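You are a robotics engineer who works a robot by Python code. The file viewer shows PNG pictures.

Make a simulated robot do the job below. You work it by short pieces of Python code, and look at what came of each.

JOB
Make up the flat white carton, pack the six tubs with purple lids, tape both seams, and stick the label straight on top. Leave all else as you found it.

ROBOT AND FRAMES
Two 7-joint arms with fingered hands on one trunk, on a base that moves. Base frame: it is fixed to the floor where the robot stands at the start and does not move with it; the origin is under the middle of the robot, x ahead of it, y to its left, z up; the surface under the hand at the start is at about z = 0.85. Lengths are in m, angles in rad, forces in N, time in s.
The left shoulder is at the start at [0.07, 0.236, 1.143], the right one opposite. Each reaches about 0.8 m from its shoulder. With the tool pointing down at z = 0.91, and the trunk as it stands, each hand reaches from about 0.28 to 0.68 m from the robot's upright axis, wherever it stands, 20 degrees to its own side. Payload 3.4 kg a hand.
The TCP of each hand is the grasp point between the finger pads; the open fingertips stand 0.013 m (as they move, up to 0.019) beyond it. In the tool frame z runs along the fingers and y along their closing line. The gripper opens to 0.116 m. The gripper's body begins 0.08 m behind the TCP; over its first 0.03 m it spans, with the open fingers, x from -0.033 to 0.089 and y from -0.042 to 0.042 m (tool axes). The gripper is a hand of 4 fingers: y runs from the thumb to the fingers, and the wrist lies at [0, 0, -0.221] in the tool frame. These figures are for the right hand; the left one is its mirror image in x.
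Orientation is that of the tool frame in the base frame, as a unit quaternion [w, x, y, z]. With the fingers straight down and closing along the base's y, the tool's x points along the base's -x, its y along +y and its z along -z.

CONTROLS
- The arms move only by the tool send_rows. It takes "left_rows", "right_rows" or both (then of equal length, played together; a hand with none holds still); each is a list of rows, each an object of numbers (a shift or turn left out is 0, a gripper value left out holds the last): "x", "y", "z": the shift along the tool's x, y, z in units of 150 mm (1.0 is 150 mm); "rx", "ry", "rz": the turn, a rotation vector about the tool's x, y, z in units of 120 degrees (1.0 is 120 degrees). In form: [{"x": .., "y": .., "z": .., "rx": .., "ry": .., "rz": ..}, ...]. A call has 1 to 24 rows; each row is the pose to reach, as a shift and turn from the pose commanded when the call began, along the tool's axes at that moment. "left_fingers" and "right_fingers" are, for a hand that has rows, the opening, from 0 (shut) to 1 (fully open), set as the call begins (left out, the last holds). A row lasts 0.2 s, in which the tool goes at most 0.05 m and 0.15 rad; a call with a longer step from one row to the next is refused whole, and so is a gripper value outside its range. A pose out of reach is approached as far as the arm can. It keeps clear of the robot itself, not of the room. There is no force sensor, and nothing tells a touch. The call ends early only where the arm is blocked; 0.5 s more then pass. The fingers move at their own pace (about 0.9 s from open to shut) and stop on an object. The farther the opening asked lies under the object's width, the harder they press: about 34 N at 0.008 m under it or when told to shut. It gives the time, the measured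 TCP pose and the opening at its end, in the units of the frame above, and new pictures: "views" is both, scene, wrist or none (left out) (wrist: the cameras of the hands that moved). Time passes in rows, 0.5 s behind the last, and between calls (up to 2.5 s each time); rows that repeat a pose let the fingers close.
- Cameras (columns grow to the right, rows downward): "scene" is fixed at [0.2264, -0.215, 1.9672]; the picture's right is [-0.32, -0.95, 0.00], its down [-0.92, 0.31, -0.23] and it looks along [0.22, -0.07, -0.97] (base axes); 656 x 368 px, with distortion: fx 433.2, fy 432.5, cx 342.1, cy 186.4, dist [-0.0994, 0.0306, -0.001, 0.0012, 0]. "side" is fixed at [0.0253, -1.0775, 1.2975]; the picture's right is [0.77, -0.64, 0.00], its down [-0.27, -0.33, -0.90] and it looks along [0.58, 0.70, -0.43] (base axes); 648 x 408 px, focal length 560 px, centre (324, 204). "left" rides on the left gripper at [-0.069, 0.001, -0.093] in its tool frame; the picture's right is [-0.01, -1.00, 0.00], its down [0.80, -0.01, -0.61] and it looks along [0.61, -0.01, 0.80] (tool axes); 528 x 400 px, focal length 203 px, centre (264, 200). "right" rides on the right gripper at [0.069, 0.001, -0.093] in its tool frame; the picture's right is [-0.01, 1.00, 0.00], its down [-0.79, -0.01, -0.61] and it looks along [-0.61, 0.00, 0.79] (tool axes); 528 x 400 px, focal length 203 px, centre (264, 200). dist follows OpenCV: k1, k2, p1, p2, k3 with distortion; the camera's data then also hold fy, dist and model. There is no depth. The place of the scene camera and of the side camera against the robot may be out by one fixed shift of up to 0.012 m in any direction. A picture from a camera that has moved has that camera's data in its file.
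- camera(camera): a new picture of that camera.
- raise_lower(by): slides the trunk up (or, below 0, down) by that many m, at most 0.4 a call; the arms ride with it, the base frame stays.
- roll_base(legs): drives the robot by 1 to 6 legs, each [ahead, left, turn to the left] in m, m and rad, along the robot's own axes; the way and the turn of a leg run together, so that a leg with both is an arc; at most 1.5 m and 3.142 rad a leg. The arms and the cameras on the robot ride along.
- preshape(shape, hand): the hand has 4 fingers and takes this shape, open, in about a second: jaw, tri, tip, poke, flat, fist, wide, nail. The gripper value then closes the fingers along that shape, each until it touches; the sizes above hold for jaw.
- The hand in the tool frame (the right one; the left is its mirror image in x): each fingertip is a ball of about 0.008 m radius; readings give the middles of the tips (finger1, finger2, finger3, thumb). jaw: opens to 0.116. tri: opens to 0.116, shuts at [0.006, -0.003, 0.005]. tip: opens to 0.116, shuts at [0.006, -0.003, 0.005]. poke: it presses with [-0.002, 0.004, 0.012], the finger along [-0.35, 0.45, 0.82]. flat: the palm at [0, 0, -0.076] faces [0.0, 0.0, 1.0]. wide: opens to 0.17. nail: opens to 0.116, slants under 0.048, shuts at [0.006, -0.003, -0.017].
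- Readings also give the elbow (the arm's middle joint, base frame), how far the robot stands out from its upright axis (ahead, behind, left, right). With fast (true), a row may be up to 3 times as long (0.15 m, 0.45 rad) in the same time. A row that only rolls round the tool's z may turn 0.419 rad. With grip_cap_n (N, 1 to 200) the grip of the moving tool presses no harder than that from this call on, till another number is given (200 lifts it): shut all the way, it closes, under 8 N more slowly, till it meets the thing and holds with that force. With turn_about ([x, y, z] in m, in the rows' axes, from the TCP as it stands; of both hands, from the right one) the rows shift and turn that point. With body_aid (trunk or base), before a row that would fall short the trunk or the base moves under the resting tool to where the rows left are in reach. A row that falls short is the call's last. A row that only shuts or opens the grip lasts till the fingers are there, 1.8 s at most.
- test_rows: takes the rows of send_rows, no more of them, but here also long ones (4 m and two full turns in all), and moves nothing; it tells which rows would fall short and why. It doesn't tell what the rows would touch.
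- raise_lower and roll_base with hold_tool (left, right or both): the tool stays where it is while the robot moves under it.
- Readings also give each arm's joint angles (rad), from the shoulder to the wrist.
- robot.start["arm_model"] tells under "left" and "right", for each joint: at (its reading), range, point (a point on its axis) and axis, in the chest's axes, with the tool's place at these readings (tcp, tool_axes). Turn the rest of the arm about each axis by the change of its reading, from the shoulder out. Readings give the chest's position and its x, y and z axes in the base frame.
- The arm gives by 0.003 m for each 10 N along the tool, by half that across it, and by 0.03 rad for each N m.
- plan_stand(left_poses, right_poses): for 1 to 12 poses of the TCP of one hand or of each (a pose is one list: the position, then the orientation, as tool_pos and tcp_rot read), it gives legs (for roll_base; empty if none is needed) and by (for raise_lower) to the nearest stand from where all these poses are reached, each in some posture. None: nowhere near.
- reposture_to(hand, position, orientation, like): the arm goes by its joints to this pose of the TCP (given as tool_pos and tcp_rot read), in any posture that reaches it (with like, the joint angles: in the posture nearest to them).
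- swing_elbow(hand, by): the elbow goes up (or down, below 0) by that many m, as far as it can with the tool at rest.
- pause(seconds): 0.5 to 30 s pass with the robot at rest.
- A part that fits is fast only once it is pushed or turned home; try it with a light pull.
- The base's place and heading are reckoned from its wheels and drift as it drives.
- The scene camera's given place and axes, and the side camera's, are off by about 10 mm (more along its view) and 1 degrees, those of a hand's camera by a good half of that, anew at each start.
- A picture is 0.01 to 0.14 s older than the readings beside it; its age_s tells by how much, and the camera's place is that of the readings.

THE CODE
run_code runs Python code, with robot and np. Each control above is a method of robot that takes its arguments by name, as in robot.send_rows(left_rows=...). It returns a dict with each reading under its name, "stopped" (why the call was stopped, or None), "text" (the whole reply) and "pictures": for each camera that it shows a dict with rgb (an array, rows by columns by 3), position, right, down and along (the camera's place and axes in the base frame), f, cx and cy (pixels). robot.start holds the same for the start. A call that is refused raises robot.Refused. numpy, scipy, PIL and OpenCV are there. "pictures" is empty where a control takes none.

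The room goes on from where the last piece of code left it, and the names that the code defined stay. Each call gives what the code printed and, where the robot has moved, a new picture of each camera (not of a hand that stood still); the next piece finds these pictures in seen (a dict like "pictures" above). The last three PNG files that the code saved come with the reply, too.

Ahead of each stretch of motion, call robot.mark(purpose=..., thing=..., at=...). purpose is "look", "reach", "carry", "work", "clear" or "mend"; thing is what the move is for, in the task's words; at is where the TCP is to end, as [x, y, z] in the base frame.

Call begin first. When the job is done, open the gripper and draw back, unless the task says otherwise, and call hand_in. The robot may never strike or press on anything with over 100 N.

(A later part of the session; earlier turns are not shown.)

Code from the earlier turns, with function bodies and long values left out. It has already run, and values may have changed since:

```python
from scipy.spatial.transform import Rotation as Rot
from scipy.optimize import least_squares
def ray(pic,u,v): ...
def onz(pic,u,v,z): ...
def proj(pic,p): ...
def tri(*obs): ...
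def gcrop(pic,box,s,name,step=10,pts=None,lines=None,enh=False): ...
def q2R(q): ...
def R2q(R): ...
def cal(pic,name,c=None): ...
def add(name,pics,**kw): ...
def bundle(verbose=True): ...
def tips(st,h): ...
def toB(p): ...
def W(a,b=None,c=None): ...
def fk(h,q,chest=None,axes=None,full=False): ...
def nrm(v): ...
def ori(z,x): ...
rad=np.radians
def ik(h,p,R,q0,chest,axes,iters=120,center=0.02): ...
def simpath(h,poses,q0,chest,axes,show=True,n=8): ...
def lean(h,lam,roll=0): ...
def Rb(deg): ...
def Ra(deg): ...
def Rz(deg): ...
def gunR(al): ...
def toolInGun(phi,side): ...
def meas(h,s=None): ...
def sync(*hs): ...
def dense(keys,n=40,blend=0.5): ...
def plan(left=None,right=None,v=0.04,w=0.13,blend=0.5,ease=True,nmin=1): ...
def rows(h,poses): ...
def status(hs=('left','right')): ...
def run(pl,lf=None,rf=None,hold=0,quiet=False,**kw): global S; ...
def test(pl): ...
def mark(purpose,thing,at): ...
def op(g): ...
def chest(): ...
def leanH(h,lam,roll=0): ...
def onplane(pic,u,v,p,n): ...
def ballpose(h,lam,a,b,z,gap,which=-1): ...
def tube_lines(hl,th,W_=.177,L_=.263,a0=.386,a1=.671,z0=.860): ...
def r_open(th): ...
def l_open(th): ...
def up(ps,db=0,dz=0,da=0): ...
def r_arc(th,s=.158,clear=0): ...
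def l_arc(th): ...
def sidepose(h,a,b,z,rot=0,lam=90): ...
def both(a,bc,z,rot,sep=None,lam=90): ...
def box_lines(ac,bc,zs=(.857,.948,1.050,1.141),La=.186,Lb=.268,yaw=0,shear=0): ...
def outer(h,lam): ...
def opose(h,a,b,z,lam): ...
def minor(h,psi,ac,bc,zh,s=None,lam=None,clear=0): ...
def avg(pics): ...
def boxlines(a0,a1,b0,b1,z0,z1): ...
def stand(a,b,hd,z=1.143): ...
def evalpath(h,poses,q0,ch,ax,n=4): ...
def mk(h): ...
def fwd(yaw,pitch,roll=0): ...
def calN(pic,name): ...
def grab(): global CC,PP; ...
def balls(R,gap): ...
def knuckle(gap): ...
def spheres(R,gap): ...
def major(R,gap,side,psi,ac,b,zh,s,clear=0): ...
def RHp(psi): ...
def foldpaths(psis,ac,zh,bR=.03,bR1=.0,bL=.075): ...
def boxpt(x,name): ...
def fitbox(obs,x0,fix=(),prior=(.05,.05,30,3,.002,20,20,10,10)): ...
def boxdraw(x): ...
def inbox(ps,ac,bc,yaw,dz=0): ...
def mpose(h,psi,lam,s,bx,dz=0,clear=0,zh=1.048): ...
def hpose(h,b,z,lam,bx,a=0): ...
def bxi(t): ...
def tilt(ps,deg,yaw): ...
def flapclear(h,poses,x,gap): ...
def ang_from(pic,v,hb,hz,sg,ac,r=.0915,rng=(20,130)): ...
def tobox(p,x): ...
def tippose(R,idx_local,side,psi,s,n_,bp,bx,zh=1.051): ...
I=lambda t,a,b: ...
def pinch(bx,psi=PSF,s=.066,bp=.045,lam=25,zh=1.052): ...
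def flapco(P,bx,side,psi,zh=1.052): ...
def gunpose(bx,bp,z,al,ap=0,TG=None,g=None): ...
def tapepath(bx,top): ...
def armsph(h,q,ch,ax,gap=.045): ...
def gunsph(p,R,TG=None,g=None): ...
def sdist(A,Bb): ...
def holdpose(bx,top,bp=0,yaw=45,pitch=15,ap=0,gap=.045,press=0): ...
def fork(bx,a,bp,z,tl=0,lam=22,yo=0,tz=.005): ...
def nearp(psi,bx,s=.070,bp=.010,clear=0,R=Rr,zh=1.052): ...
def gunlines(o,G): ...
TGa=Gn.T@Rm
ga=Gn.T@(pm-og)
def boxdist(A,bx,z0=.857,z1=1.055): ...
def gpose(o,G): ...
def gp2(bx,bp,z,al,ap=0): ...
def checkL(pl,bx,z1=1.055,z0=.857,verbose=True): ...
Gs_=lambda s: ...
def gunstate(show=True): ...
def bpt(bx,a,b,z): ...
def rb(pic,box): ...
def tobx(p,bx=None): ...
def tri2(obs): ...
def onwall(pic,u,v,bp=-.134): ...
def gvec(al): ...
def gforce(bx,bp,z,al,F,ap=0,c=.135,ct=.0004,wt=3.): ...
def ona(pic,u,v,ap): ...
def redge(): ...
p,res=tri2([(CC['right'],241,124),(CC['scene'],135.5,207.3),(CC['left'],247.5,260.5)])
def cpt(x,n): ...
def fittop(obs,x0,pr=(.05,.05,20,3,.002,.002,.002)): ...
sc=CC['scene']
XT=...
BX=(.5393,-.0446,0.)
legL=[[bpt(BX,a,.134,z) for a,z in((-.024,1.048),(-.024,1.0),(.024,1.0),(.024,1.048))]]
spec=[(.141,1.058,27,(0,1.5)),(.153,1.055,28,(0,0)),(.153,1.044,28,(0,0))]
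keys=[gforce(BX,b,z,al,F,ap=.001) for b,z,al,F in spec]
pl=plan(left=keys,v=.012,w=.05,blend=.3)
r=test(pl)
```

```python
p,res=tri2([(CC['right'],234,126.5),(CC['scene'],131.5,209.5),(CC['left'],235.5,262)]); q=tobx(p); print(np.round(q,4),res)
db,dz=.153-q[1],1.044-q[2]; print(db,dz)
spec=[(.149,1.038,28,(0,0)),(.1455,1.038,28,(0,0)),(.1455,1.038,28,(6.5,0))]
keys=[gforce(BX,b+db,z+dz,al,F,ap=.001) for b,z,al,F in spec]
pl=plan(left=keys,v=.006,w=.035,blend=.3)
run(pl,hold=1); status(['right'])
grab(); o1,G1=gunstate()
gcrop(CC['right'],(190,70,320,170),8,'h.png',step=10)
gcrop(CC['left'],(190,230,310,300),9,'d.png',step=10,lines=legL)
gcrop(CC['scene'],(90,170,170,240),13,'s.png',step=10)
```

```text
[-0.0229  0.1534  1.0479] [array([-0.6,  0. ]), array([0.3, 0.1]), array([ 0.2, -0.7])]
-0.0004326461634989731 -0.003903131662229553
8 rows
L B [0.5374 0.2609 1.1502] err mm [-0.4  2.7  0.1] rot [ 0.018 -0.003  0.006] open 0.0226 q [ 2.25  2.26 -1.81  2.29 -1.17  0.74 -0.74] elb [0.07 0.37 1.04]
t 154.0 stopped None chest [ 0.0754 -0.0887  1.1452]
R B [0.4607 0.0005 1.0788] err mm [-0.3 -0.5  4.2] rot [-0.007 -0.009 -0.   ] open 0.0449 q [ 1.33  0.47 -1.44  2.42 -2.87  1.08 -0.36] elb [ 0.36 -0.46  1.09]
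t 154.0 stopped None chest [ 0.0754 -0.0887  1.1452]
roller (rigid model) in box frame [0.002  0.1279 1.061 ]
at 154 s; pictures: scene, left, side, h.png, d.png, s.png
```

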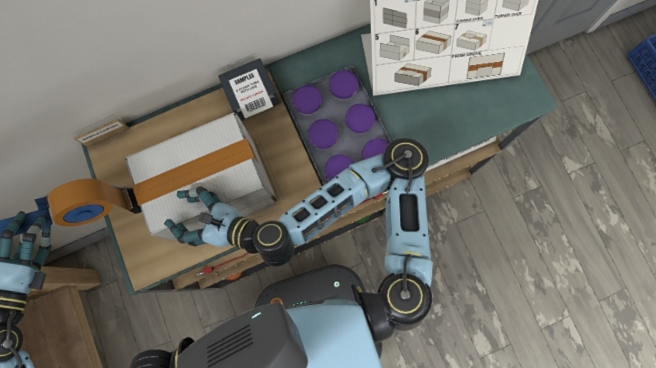

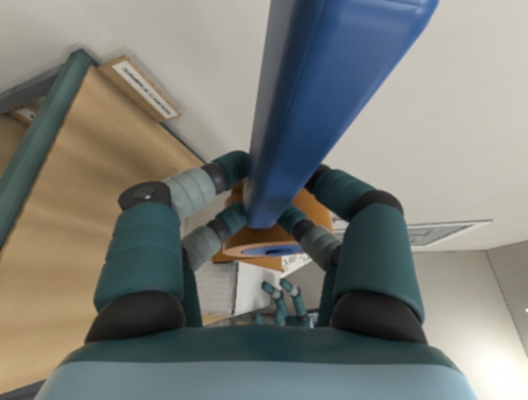

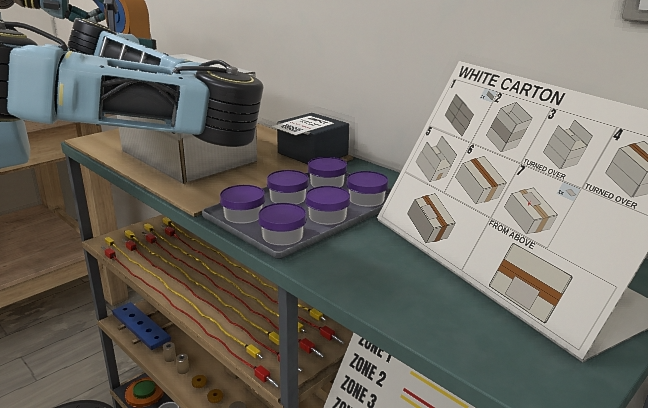

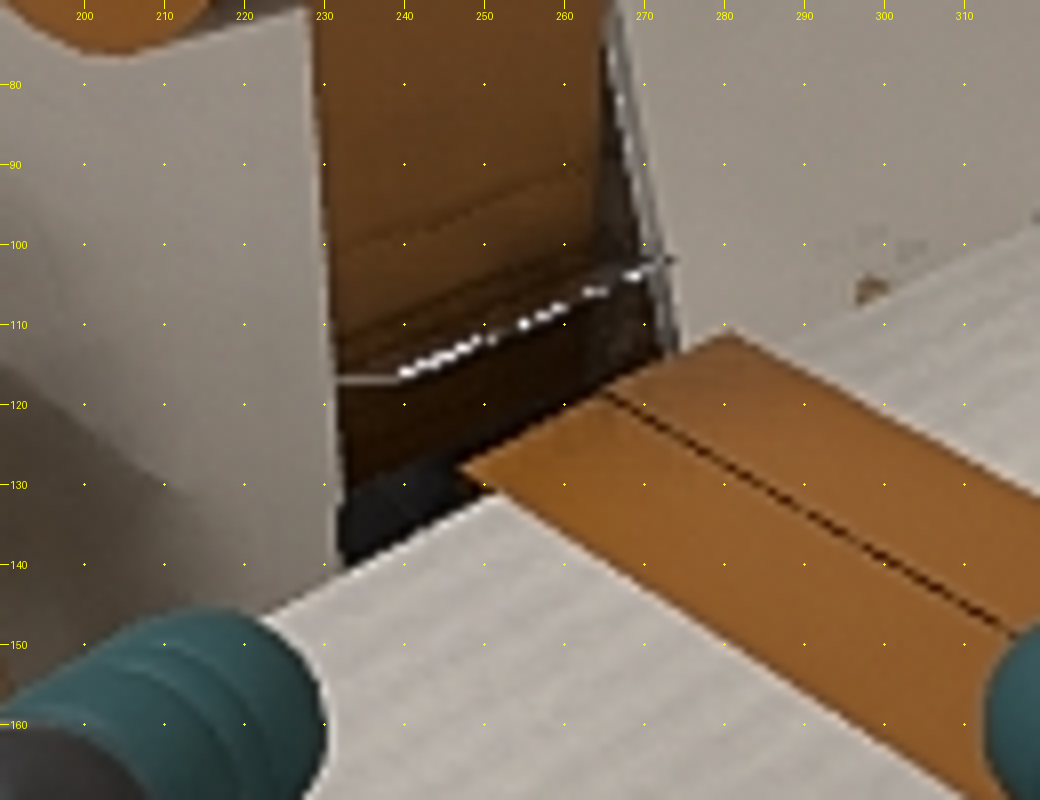

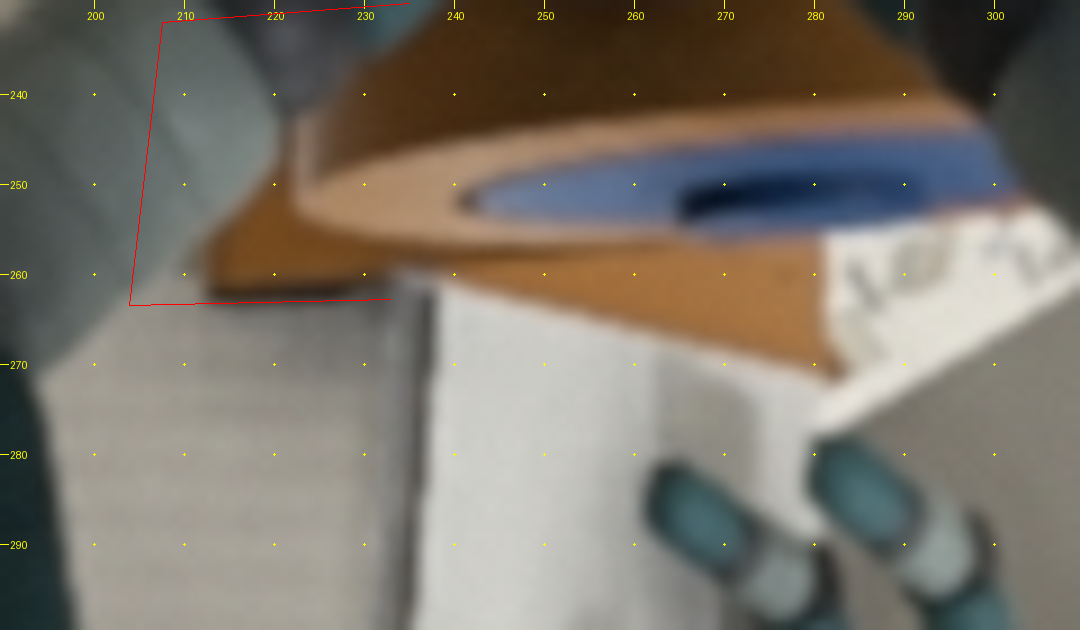

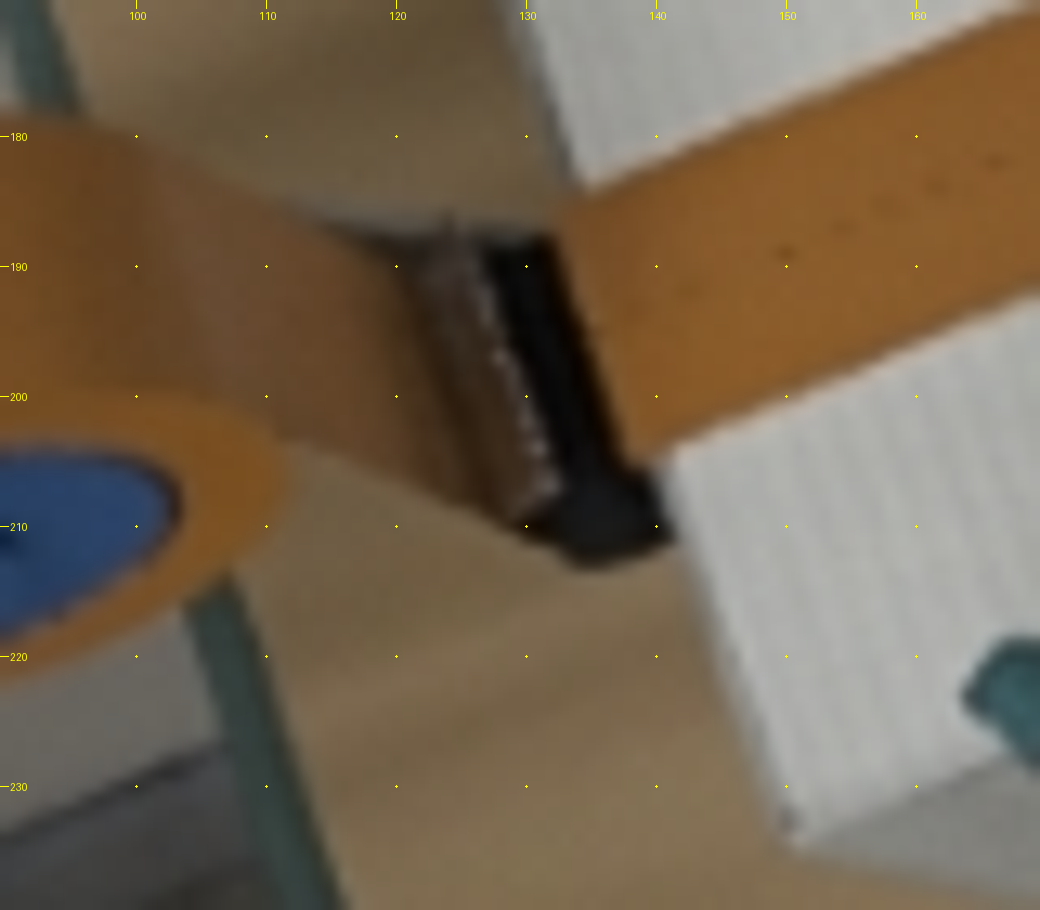

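```python
k=gforce(BX,.1455+db,1.013+dz,28,(6.7,0),ap=.005)
run(plan(left=[k],v=.005,w=.035)); status(['right'])
grab(); o1,G1=gunstate()
gcrop(CC['left'],(200,240,280,285),14,'d.png',step=10,lines=legL)
gcrop(CC['scene'],(90,170,170,240),13,'s.png',step=10)
```

```text
7 rows
L B [0.541  0.2599 1.126 ] err mm [-0.8  1.8  0.9] rot [ 0.016 -0.002  0.002] open 0.0227 q [ 2.24  2.29 -1.88  2.29 -1.16  0.7  -0.82] elb [0.07 0.37 1.04]
t 155.8 stopped None chest [ 0.0754 -0.0889  1.1453]
R B [0.4604 0.0001 1.0795] err mm [-0.5 -1.   4.9] rot [-0.009 -0.01  -0.002] open 0.0449 q [ 1.33  0.47 -1.44  2.42 -2.87  1.08 -0.36] elb [ 0.36 -0.46  1.09]
t 155.8 stopped None chest [ 0.0754 -0.0889  1.1453]
roller (rigid model) in box frame [0.0047 0.1265 1.0378]
at 156 s; pictures: scene, left, side, d.png, s.png
```

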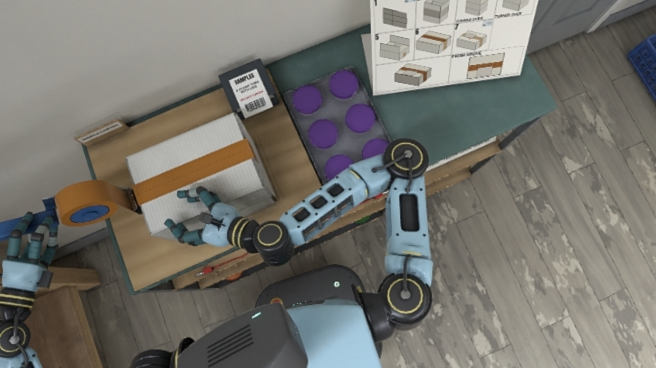

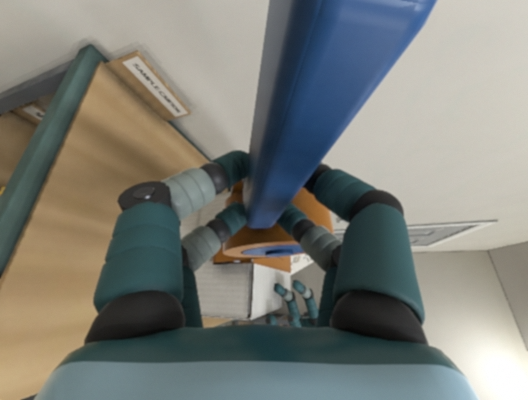

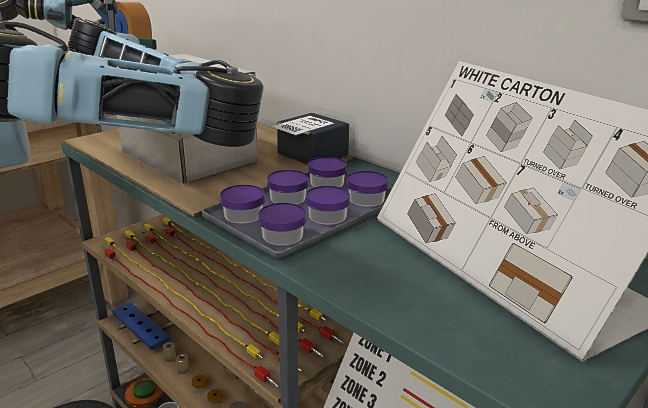

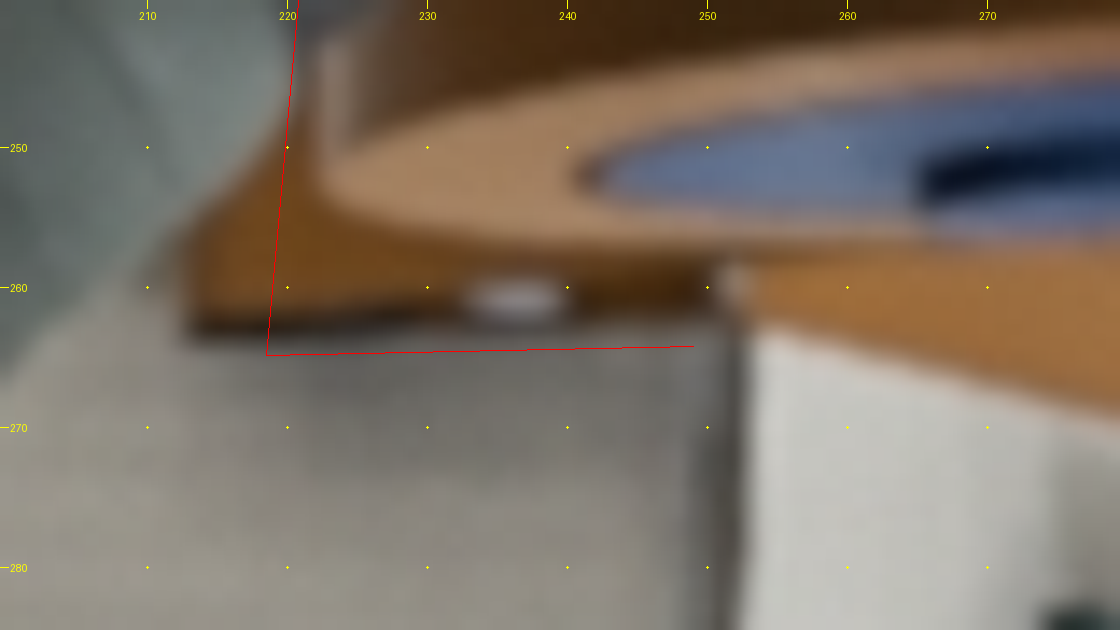

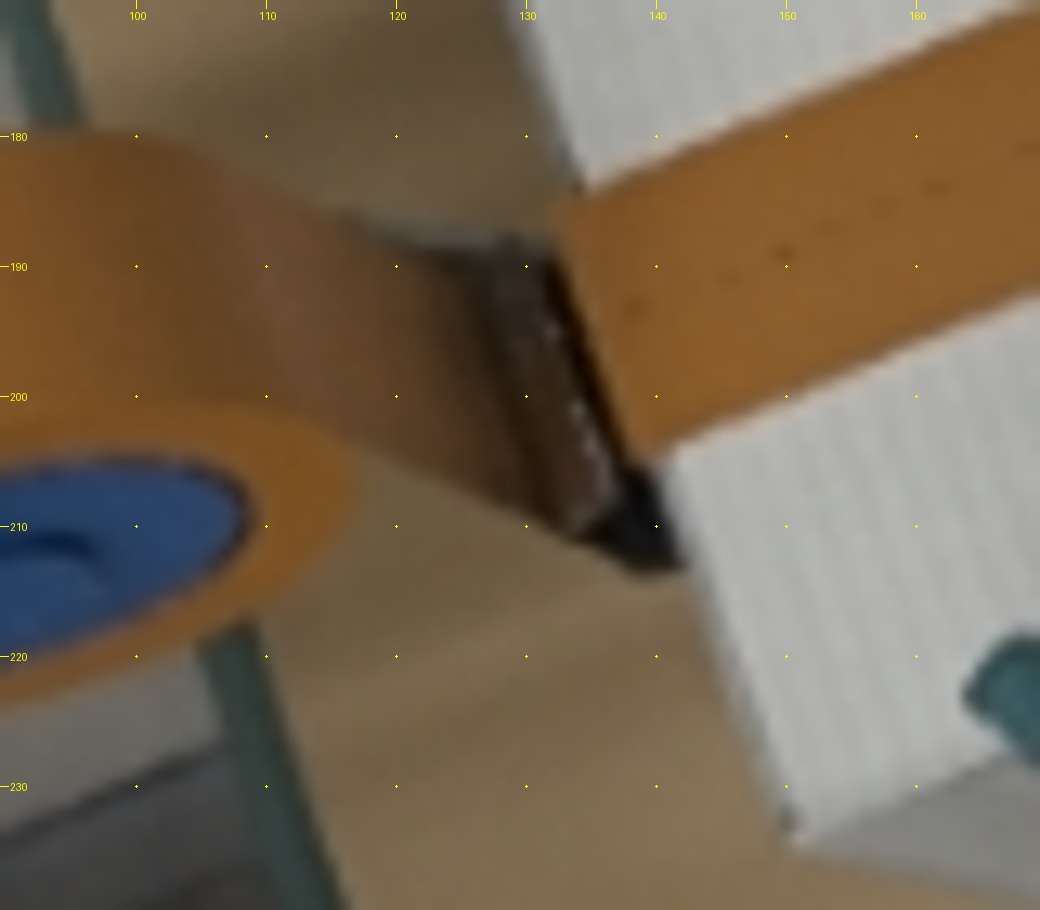

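```python
GOFF=-.055
spec=[(.1455,1.005,36,(6.2,0)),(.1455,1.006,48,(5,0)),(.146,1.008,58,(4.2,0)),(.148,1.010,66,(4,0))]
keys=[gforce(BX,b,z+dz,al,F,ap=.003) for b,z,al,F in spec]
pl=plan(left=keys,v=.022,w=.08,blend=.5)
r=test(pl)
mark('work','tape on the bottom seam (cut it)',keys[-1][0])
if 'every row' in r['text']:
    run(pl); status(['right'])
    grab(); o1,G1=gunstate()
    gcrop(CC['right'],(190,70,320,170),8,'h.png',step=10)
    gcrop(CC['left'],(195,235,290,290),12,'d.png',step=10,lines=legL)
    gcrop(CC['scene'],(90,170,170,240),13,'s.png',step=10)
```

```text
10 rows: every row is in reach
left fingertips at the last pose, as now bent (base frame): [[0.532, 0.227, 1.202], [0.516, 0.209, 1.173], [0.518, 0.184, 1.191], [0.536, 0.201, 1.218]]
10 rows
L B [0.5399 0.1576 1.1967] err mm [0.1 1.7 0.7] rot [ 0.012  0.001 -0.004] open 0.0227 q [ 2.13  1.76 -1.43  2.47 -1.68  1.1  -0.31] elb [0.17 0.41 1.14]
t 158.4 stopped None chest [ 0.0759 -0.0904  1.1427]
R B [ 0.4604 -0.0004  1.0795] err mm [-0.6 -1.5  4.9] rot [-0.009 -0.008  0.001] open 0.0444 q [ 1.33  0.47 -1.43  2.42 -2.86  1.09 -0.37] elb [ 0.36 -0.46  1.09]
t 158.4 stopped None chest [ 0.0759 -0.0904  1.1427]
roller (rigid model) in box frame [0.0026 0.1172 1.017 ]
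at 158 s; pictures: scene, left, side, h.png, d.png, s.png
```

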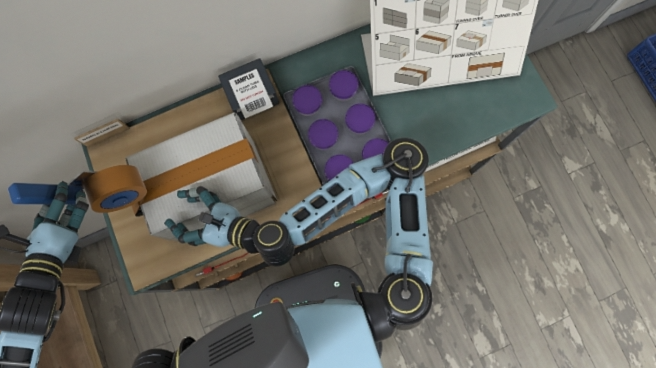

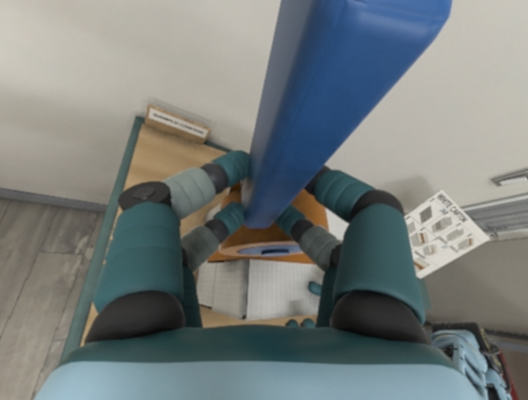

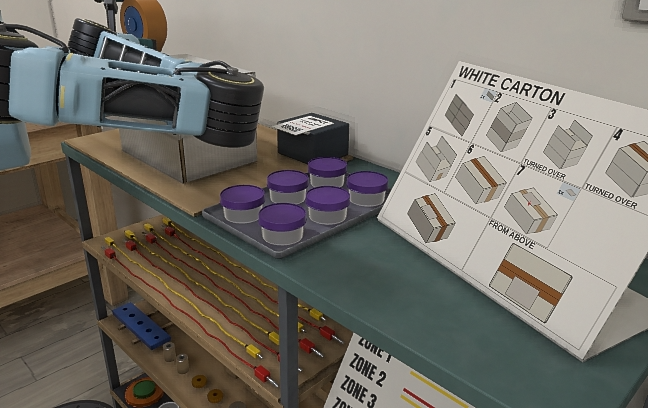

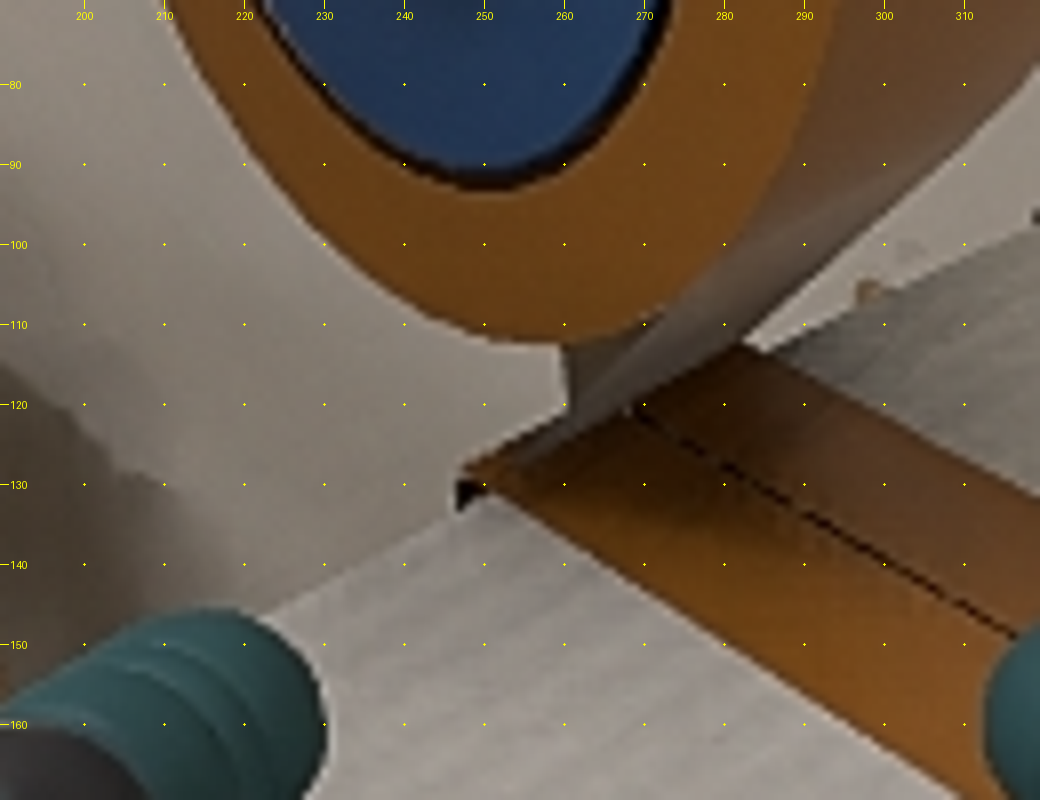

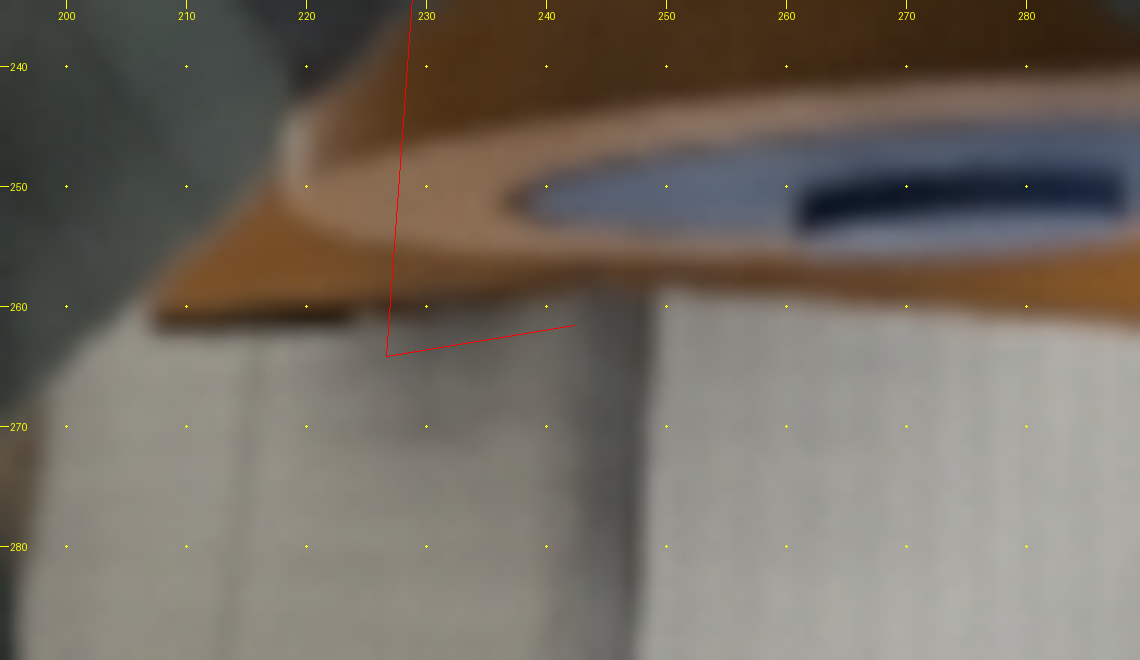

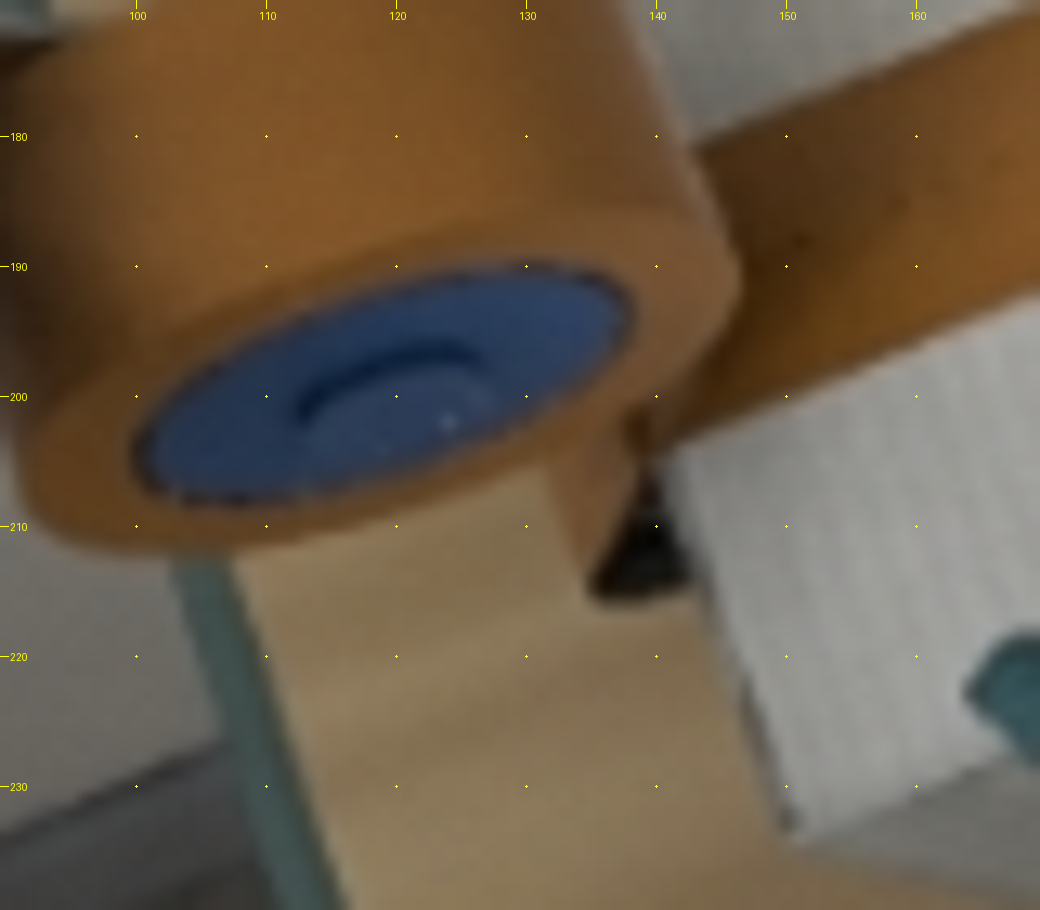

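```python
GOFF=-.08
keys=[gforce(BX,.16,1.008,66,(0,0),ap=.004),gforce(BX,.185,1.02,64,(0,0),ap=.018)]
mark('clear','tape gun',keys[-1][0])
run(plan(left=keys,v=.018,w=.07)); status(['right'])
grab(); o1,G1=gunstate()
gcrop(CC['right'],(170,70,320,170),7,'h.png',step=10)
gcrop(CC['left'],(195,235,320,305),9,'d.png',step=10,lines=legL)
gcrop(CC['scene'],(90,170,170,240),13,'s.png',step=10)
```

```text
5 rows
L B [0.5553 0.2016 1.2082] err mm [0.5 0.5 0.3] rot [-0.     0.002 -0.002] open 0.0228 q [ 2.12  1.79 -1.41  2.33 -1.6   1.11 -0.51] elb [0.16 0.41 1.13]
t 160.0 stopped None chest [ 0.0762 -0.0909  1.1436]
R B [ 0.462  -0.0009  1.0791] err mm [ 1.1 -2.   4.5] rot [-0.008 -0.007 -0.001] open 0.0444 q [ 1.33  0.47 -1.43  2.41 -2.86  1.09 -0.36] elb [ 0.36 -0.46  1.09]
t 160.0 stopped None chest [ 0.0762 -0.0909  1.1436]
roller (rigid model) in box frame [0.0179 0.1666 1.0261]
at 160 s; pictures: scene, left, side, h.png, d.png, s.png
```

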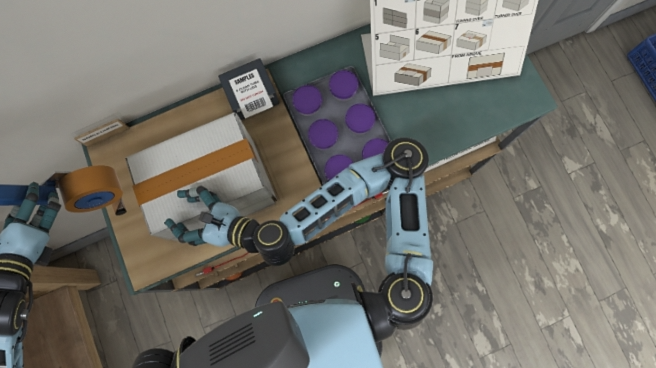

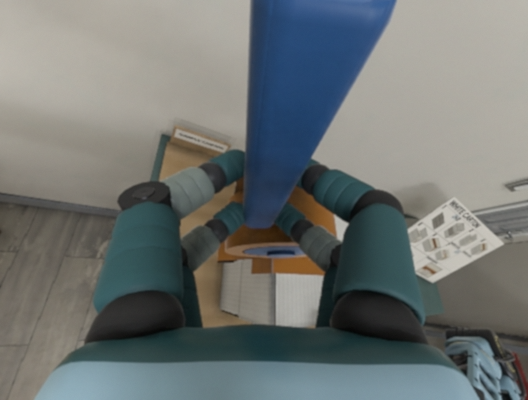

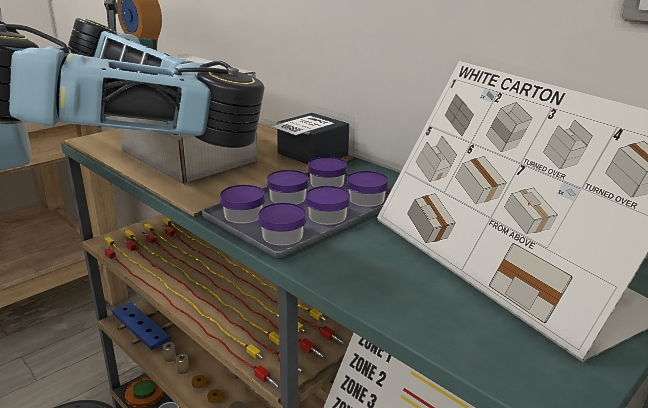

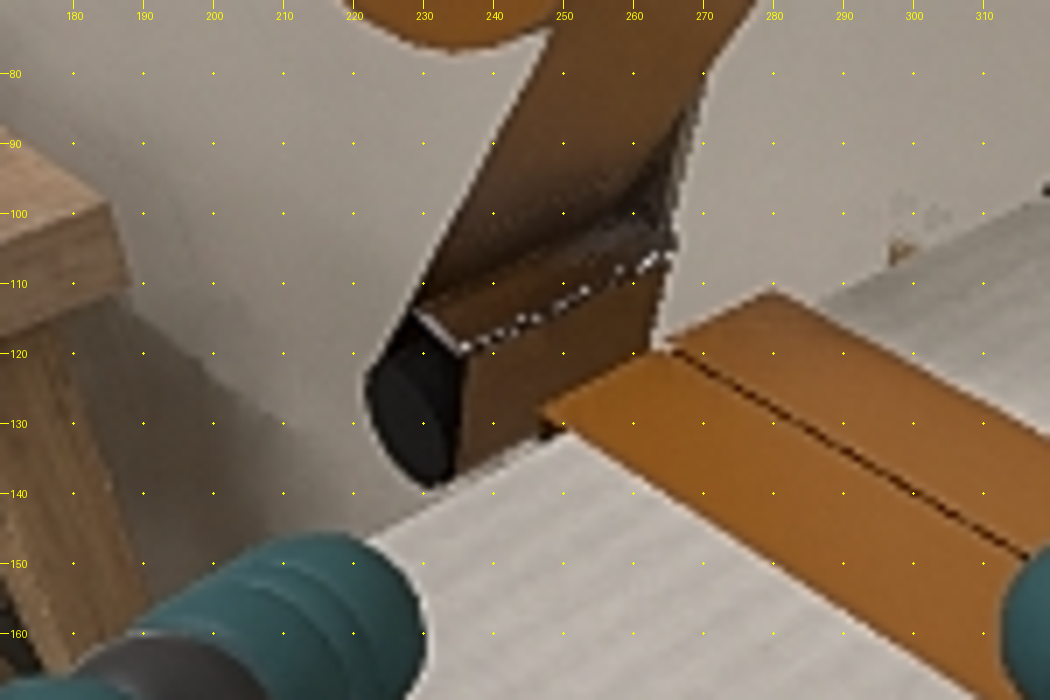

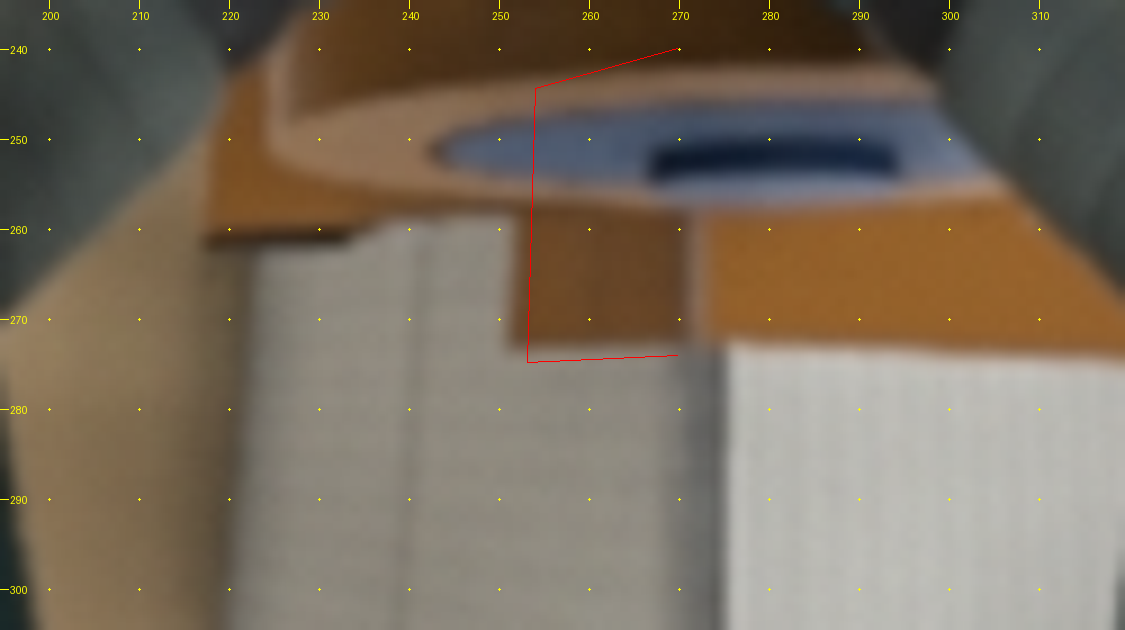

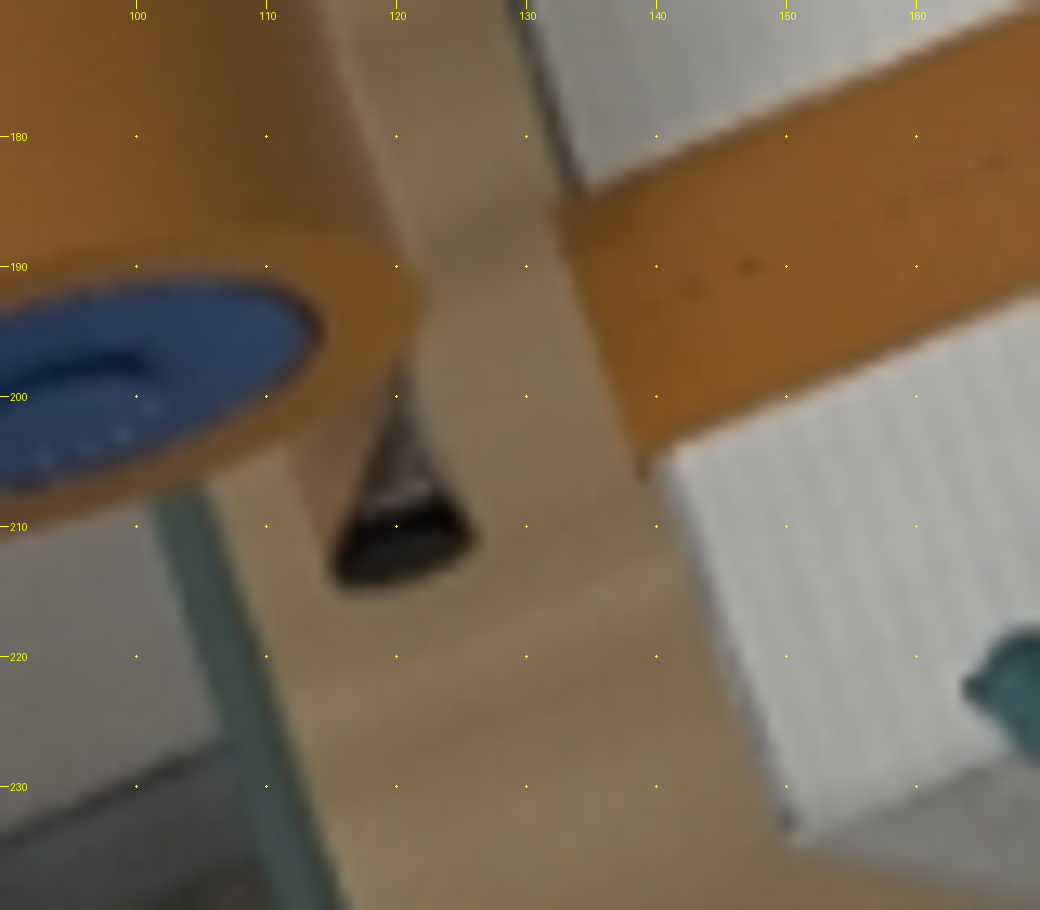

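```python
def fitgun(obs,edges=()):
    pm,Rm=meas('left')
    def pose(x):
        G=Rm@TGa.T; c=pm-G@ga+G@np.array([-.195,.0275,0]); G2=G@Rot.from_rotvec(x[:3]).as_matrix()
        return c+G@x[3:]-G2@np.array([-.195,.0275,0]),G2
    def f(x):
        o,G=pose(x); r=[(proj(p,o+G@np.array(q))[0]-[u,v]) for p,q,u,v in obs]
        return np.r_[np.concatenate(r),x/np.array([.2,.1,.2,.003,.002,.002])]
    s=least_squares(f,np.zeros(6),x_scale=[.1,.1,.1,.003,.003,.003]); print(np.round(s.x,4),np.round(s.fun[:2*len(obs)],1))
    o,G=pose(s.x); return o,G,G.T@Rm,G.T@(pm-o)
gcrop(CC['right'],(170,0,320,150),7,'h.png',step=10)
obs=[(CC['right'],(0,0,.026),228,130.5),(CC['left'],(0,0,.026),225.5,261),(CC['scene'],(0,0,.026),120.5,212.5),(CC['left'],(-.1065,.058,.024),281,250.2),(CC['scene'],(-.1065,.058,.024),94.5,199.3),(CC['right'],(-.011,.023,-.028),265,105.5),(CC['right'],(-.011,.023,.024),235.5,119),(CC['left'],(-.166,.0275,.016),260,227.5)]
o2,G2,TG2,g2=fitgun(obs)
gcrop(CC['left'],(150,0,420,300),3.7,'d.png',step=20,lines=gunlines(o2,G2))
gcrop(CC['scene'],(0,150,170,260),7,'s.png',step=10,lines=gunlines(o2,G2))
gcrop(CC['right'],(170,0,320,150),7,'h.png',step=10,lines=gunlines(o2,G2))
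```

```text
[-0.0466  0.0212 -0.1452 -0.0018  0.0024  0.0026] [-0.6 -0.6 -0.8  0.6 -0.3 -0.   1.4 -0.6  0.6  0.3  0.9 -0.5  0.2  1.5 -1.2 -0.4]
at 160 s; pictures: d.png, s.png, h.png
```

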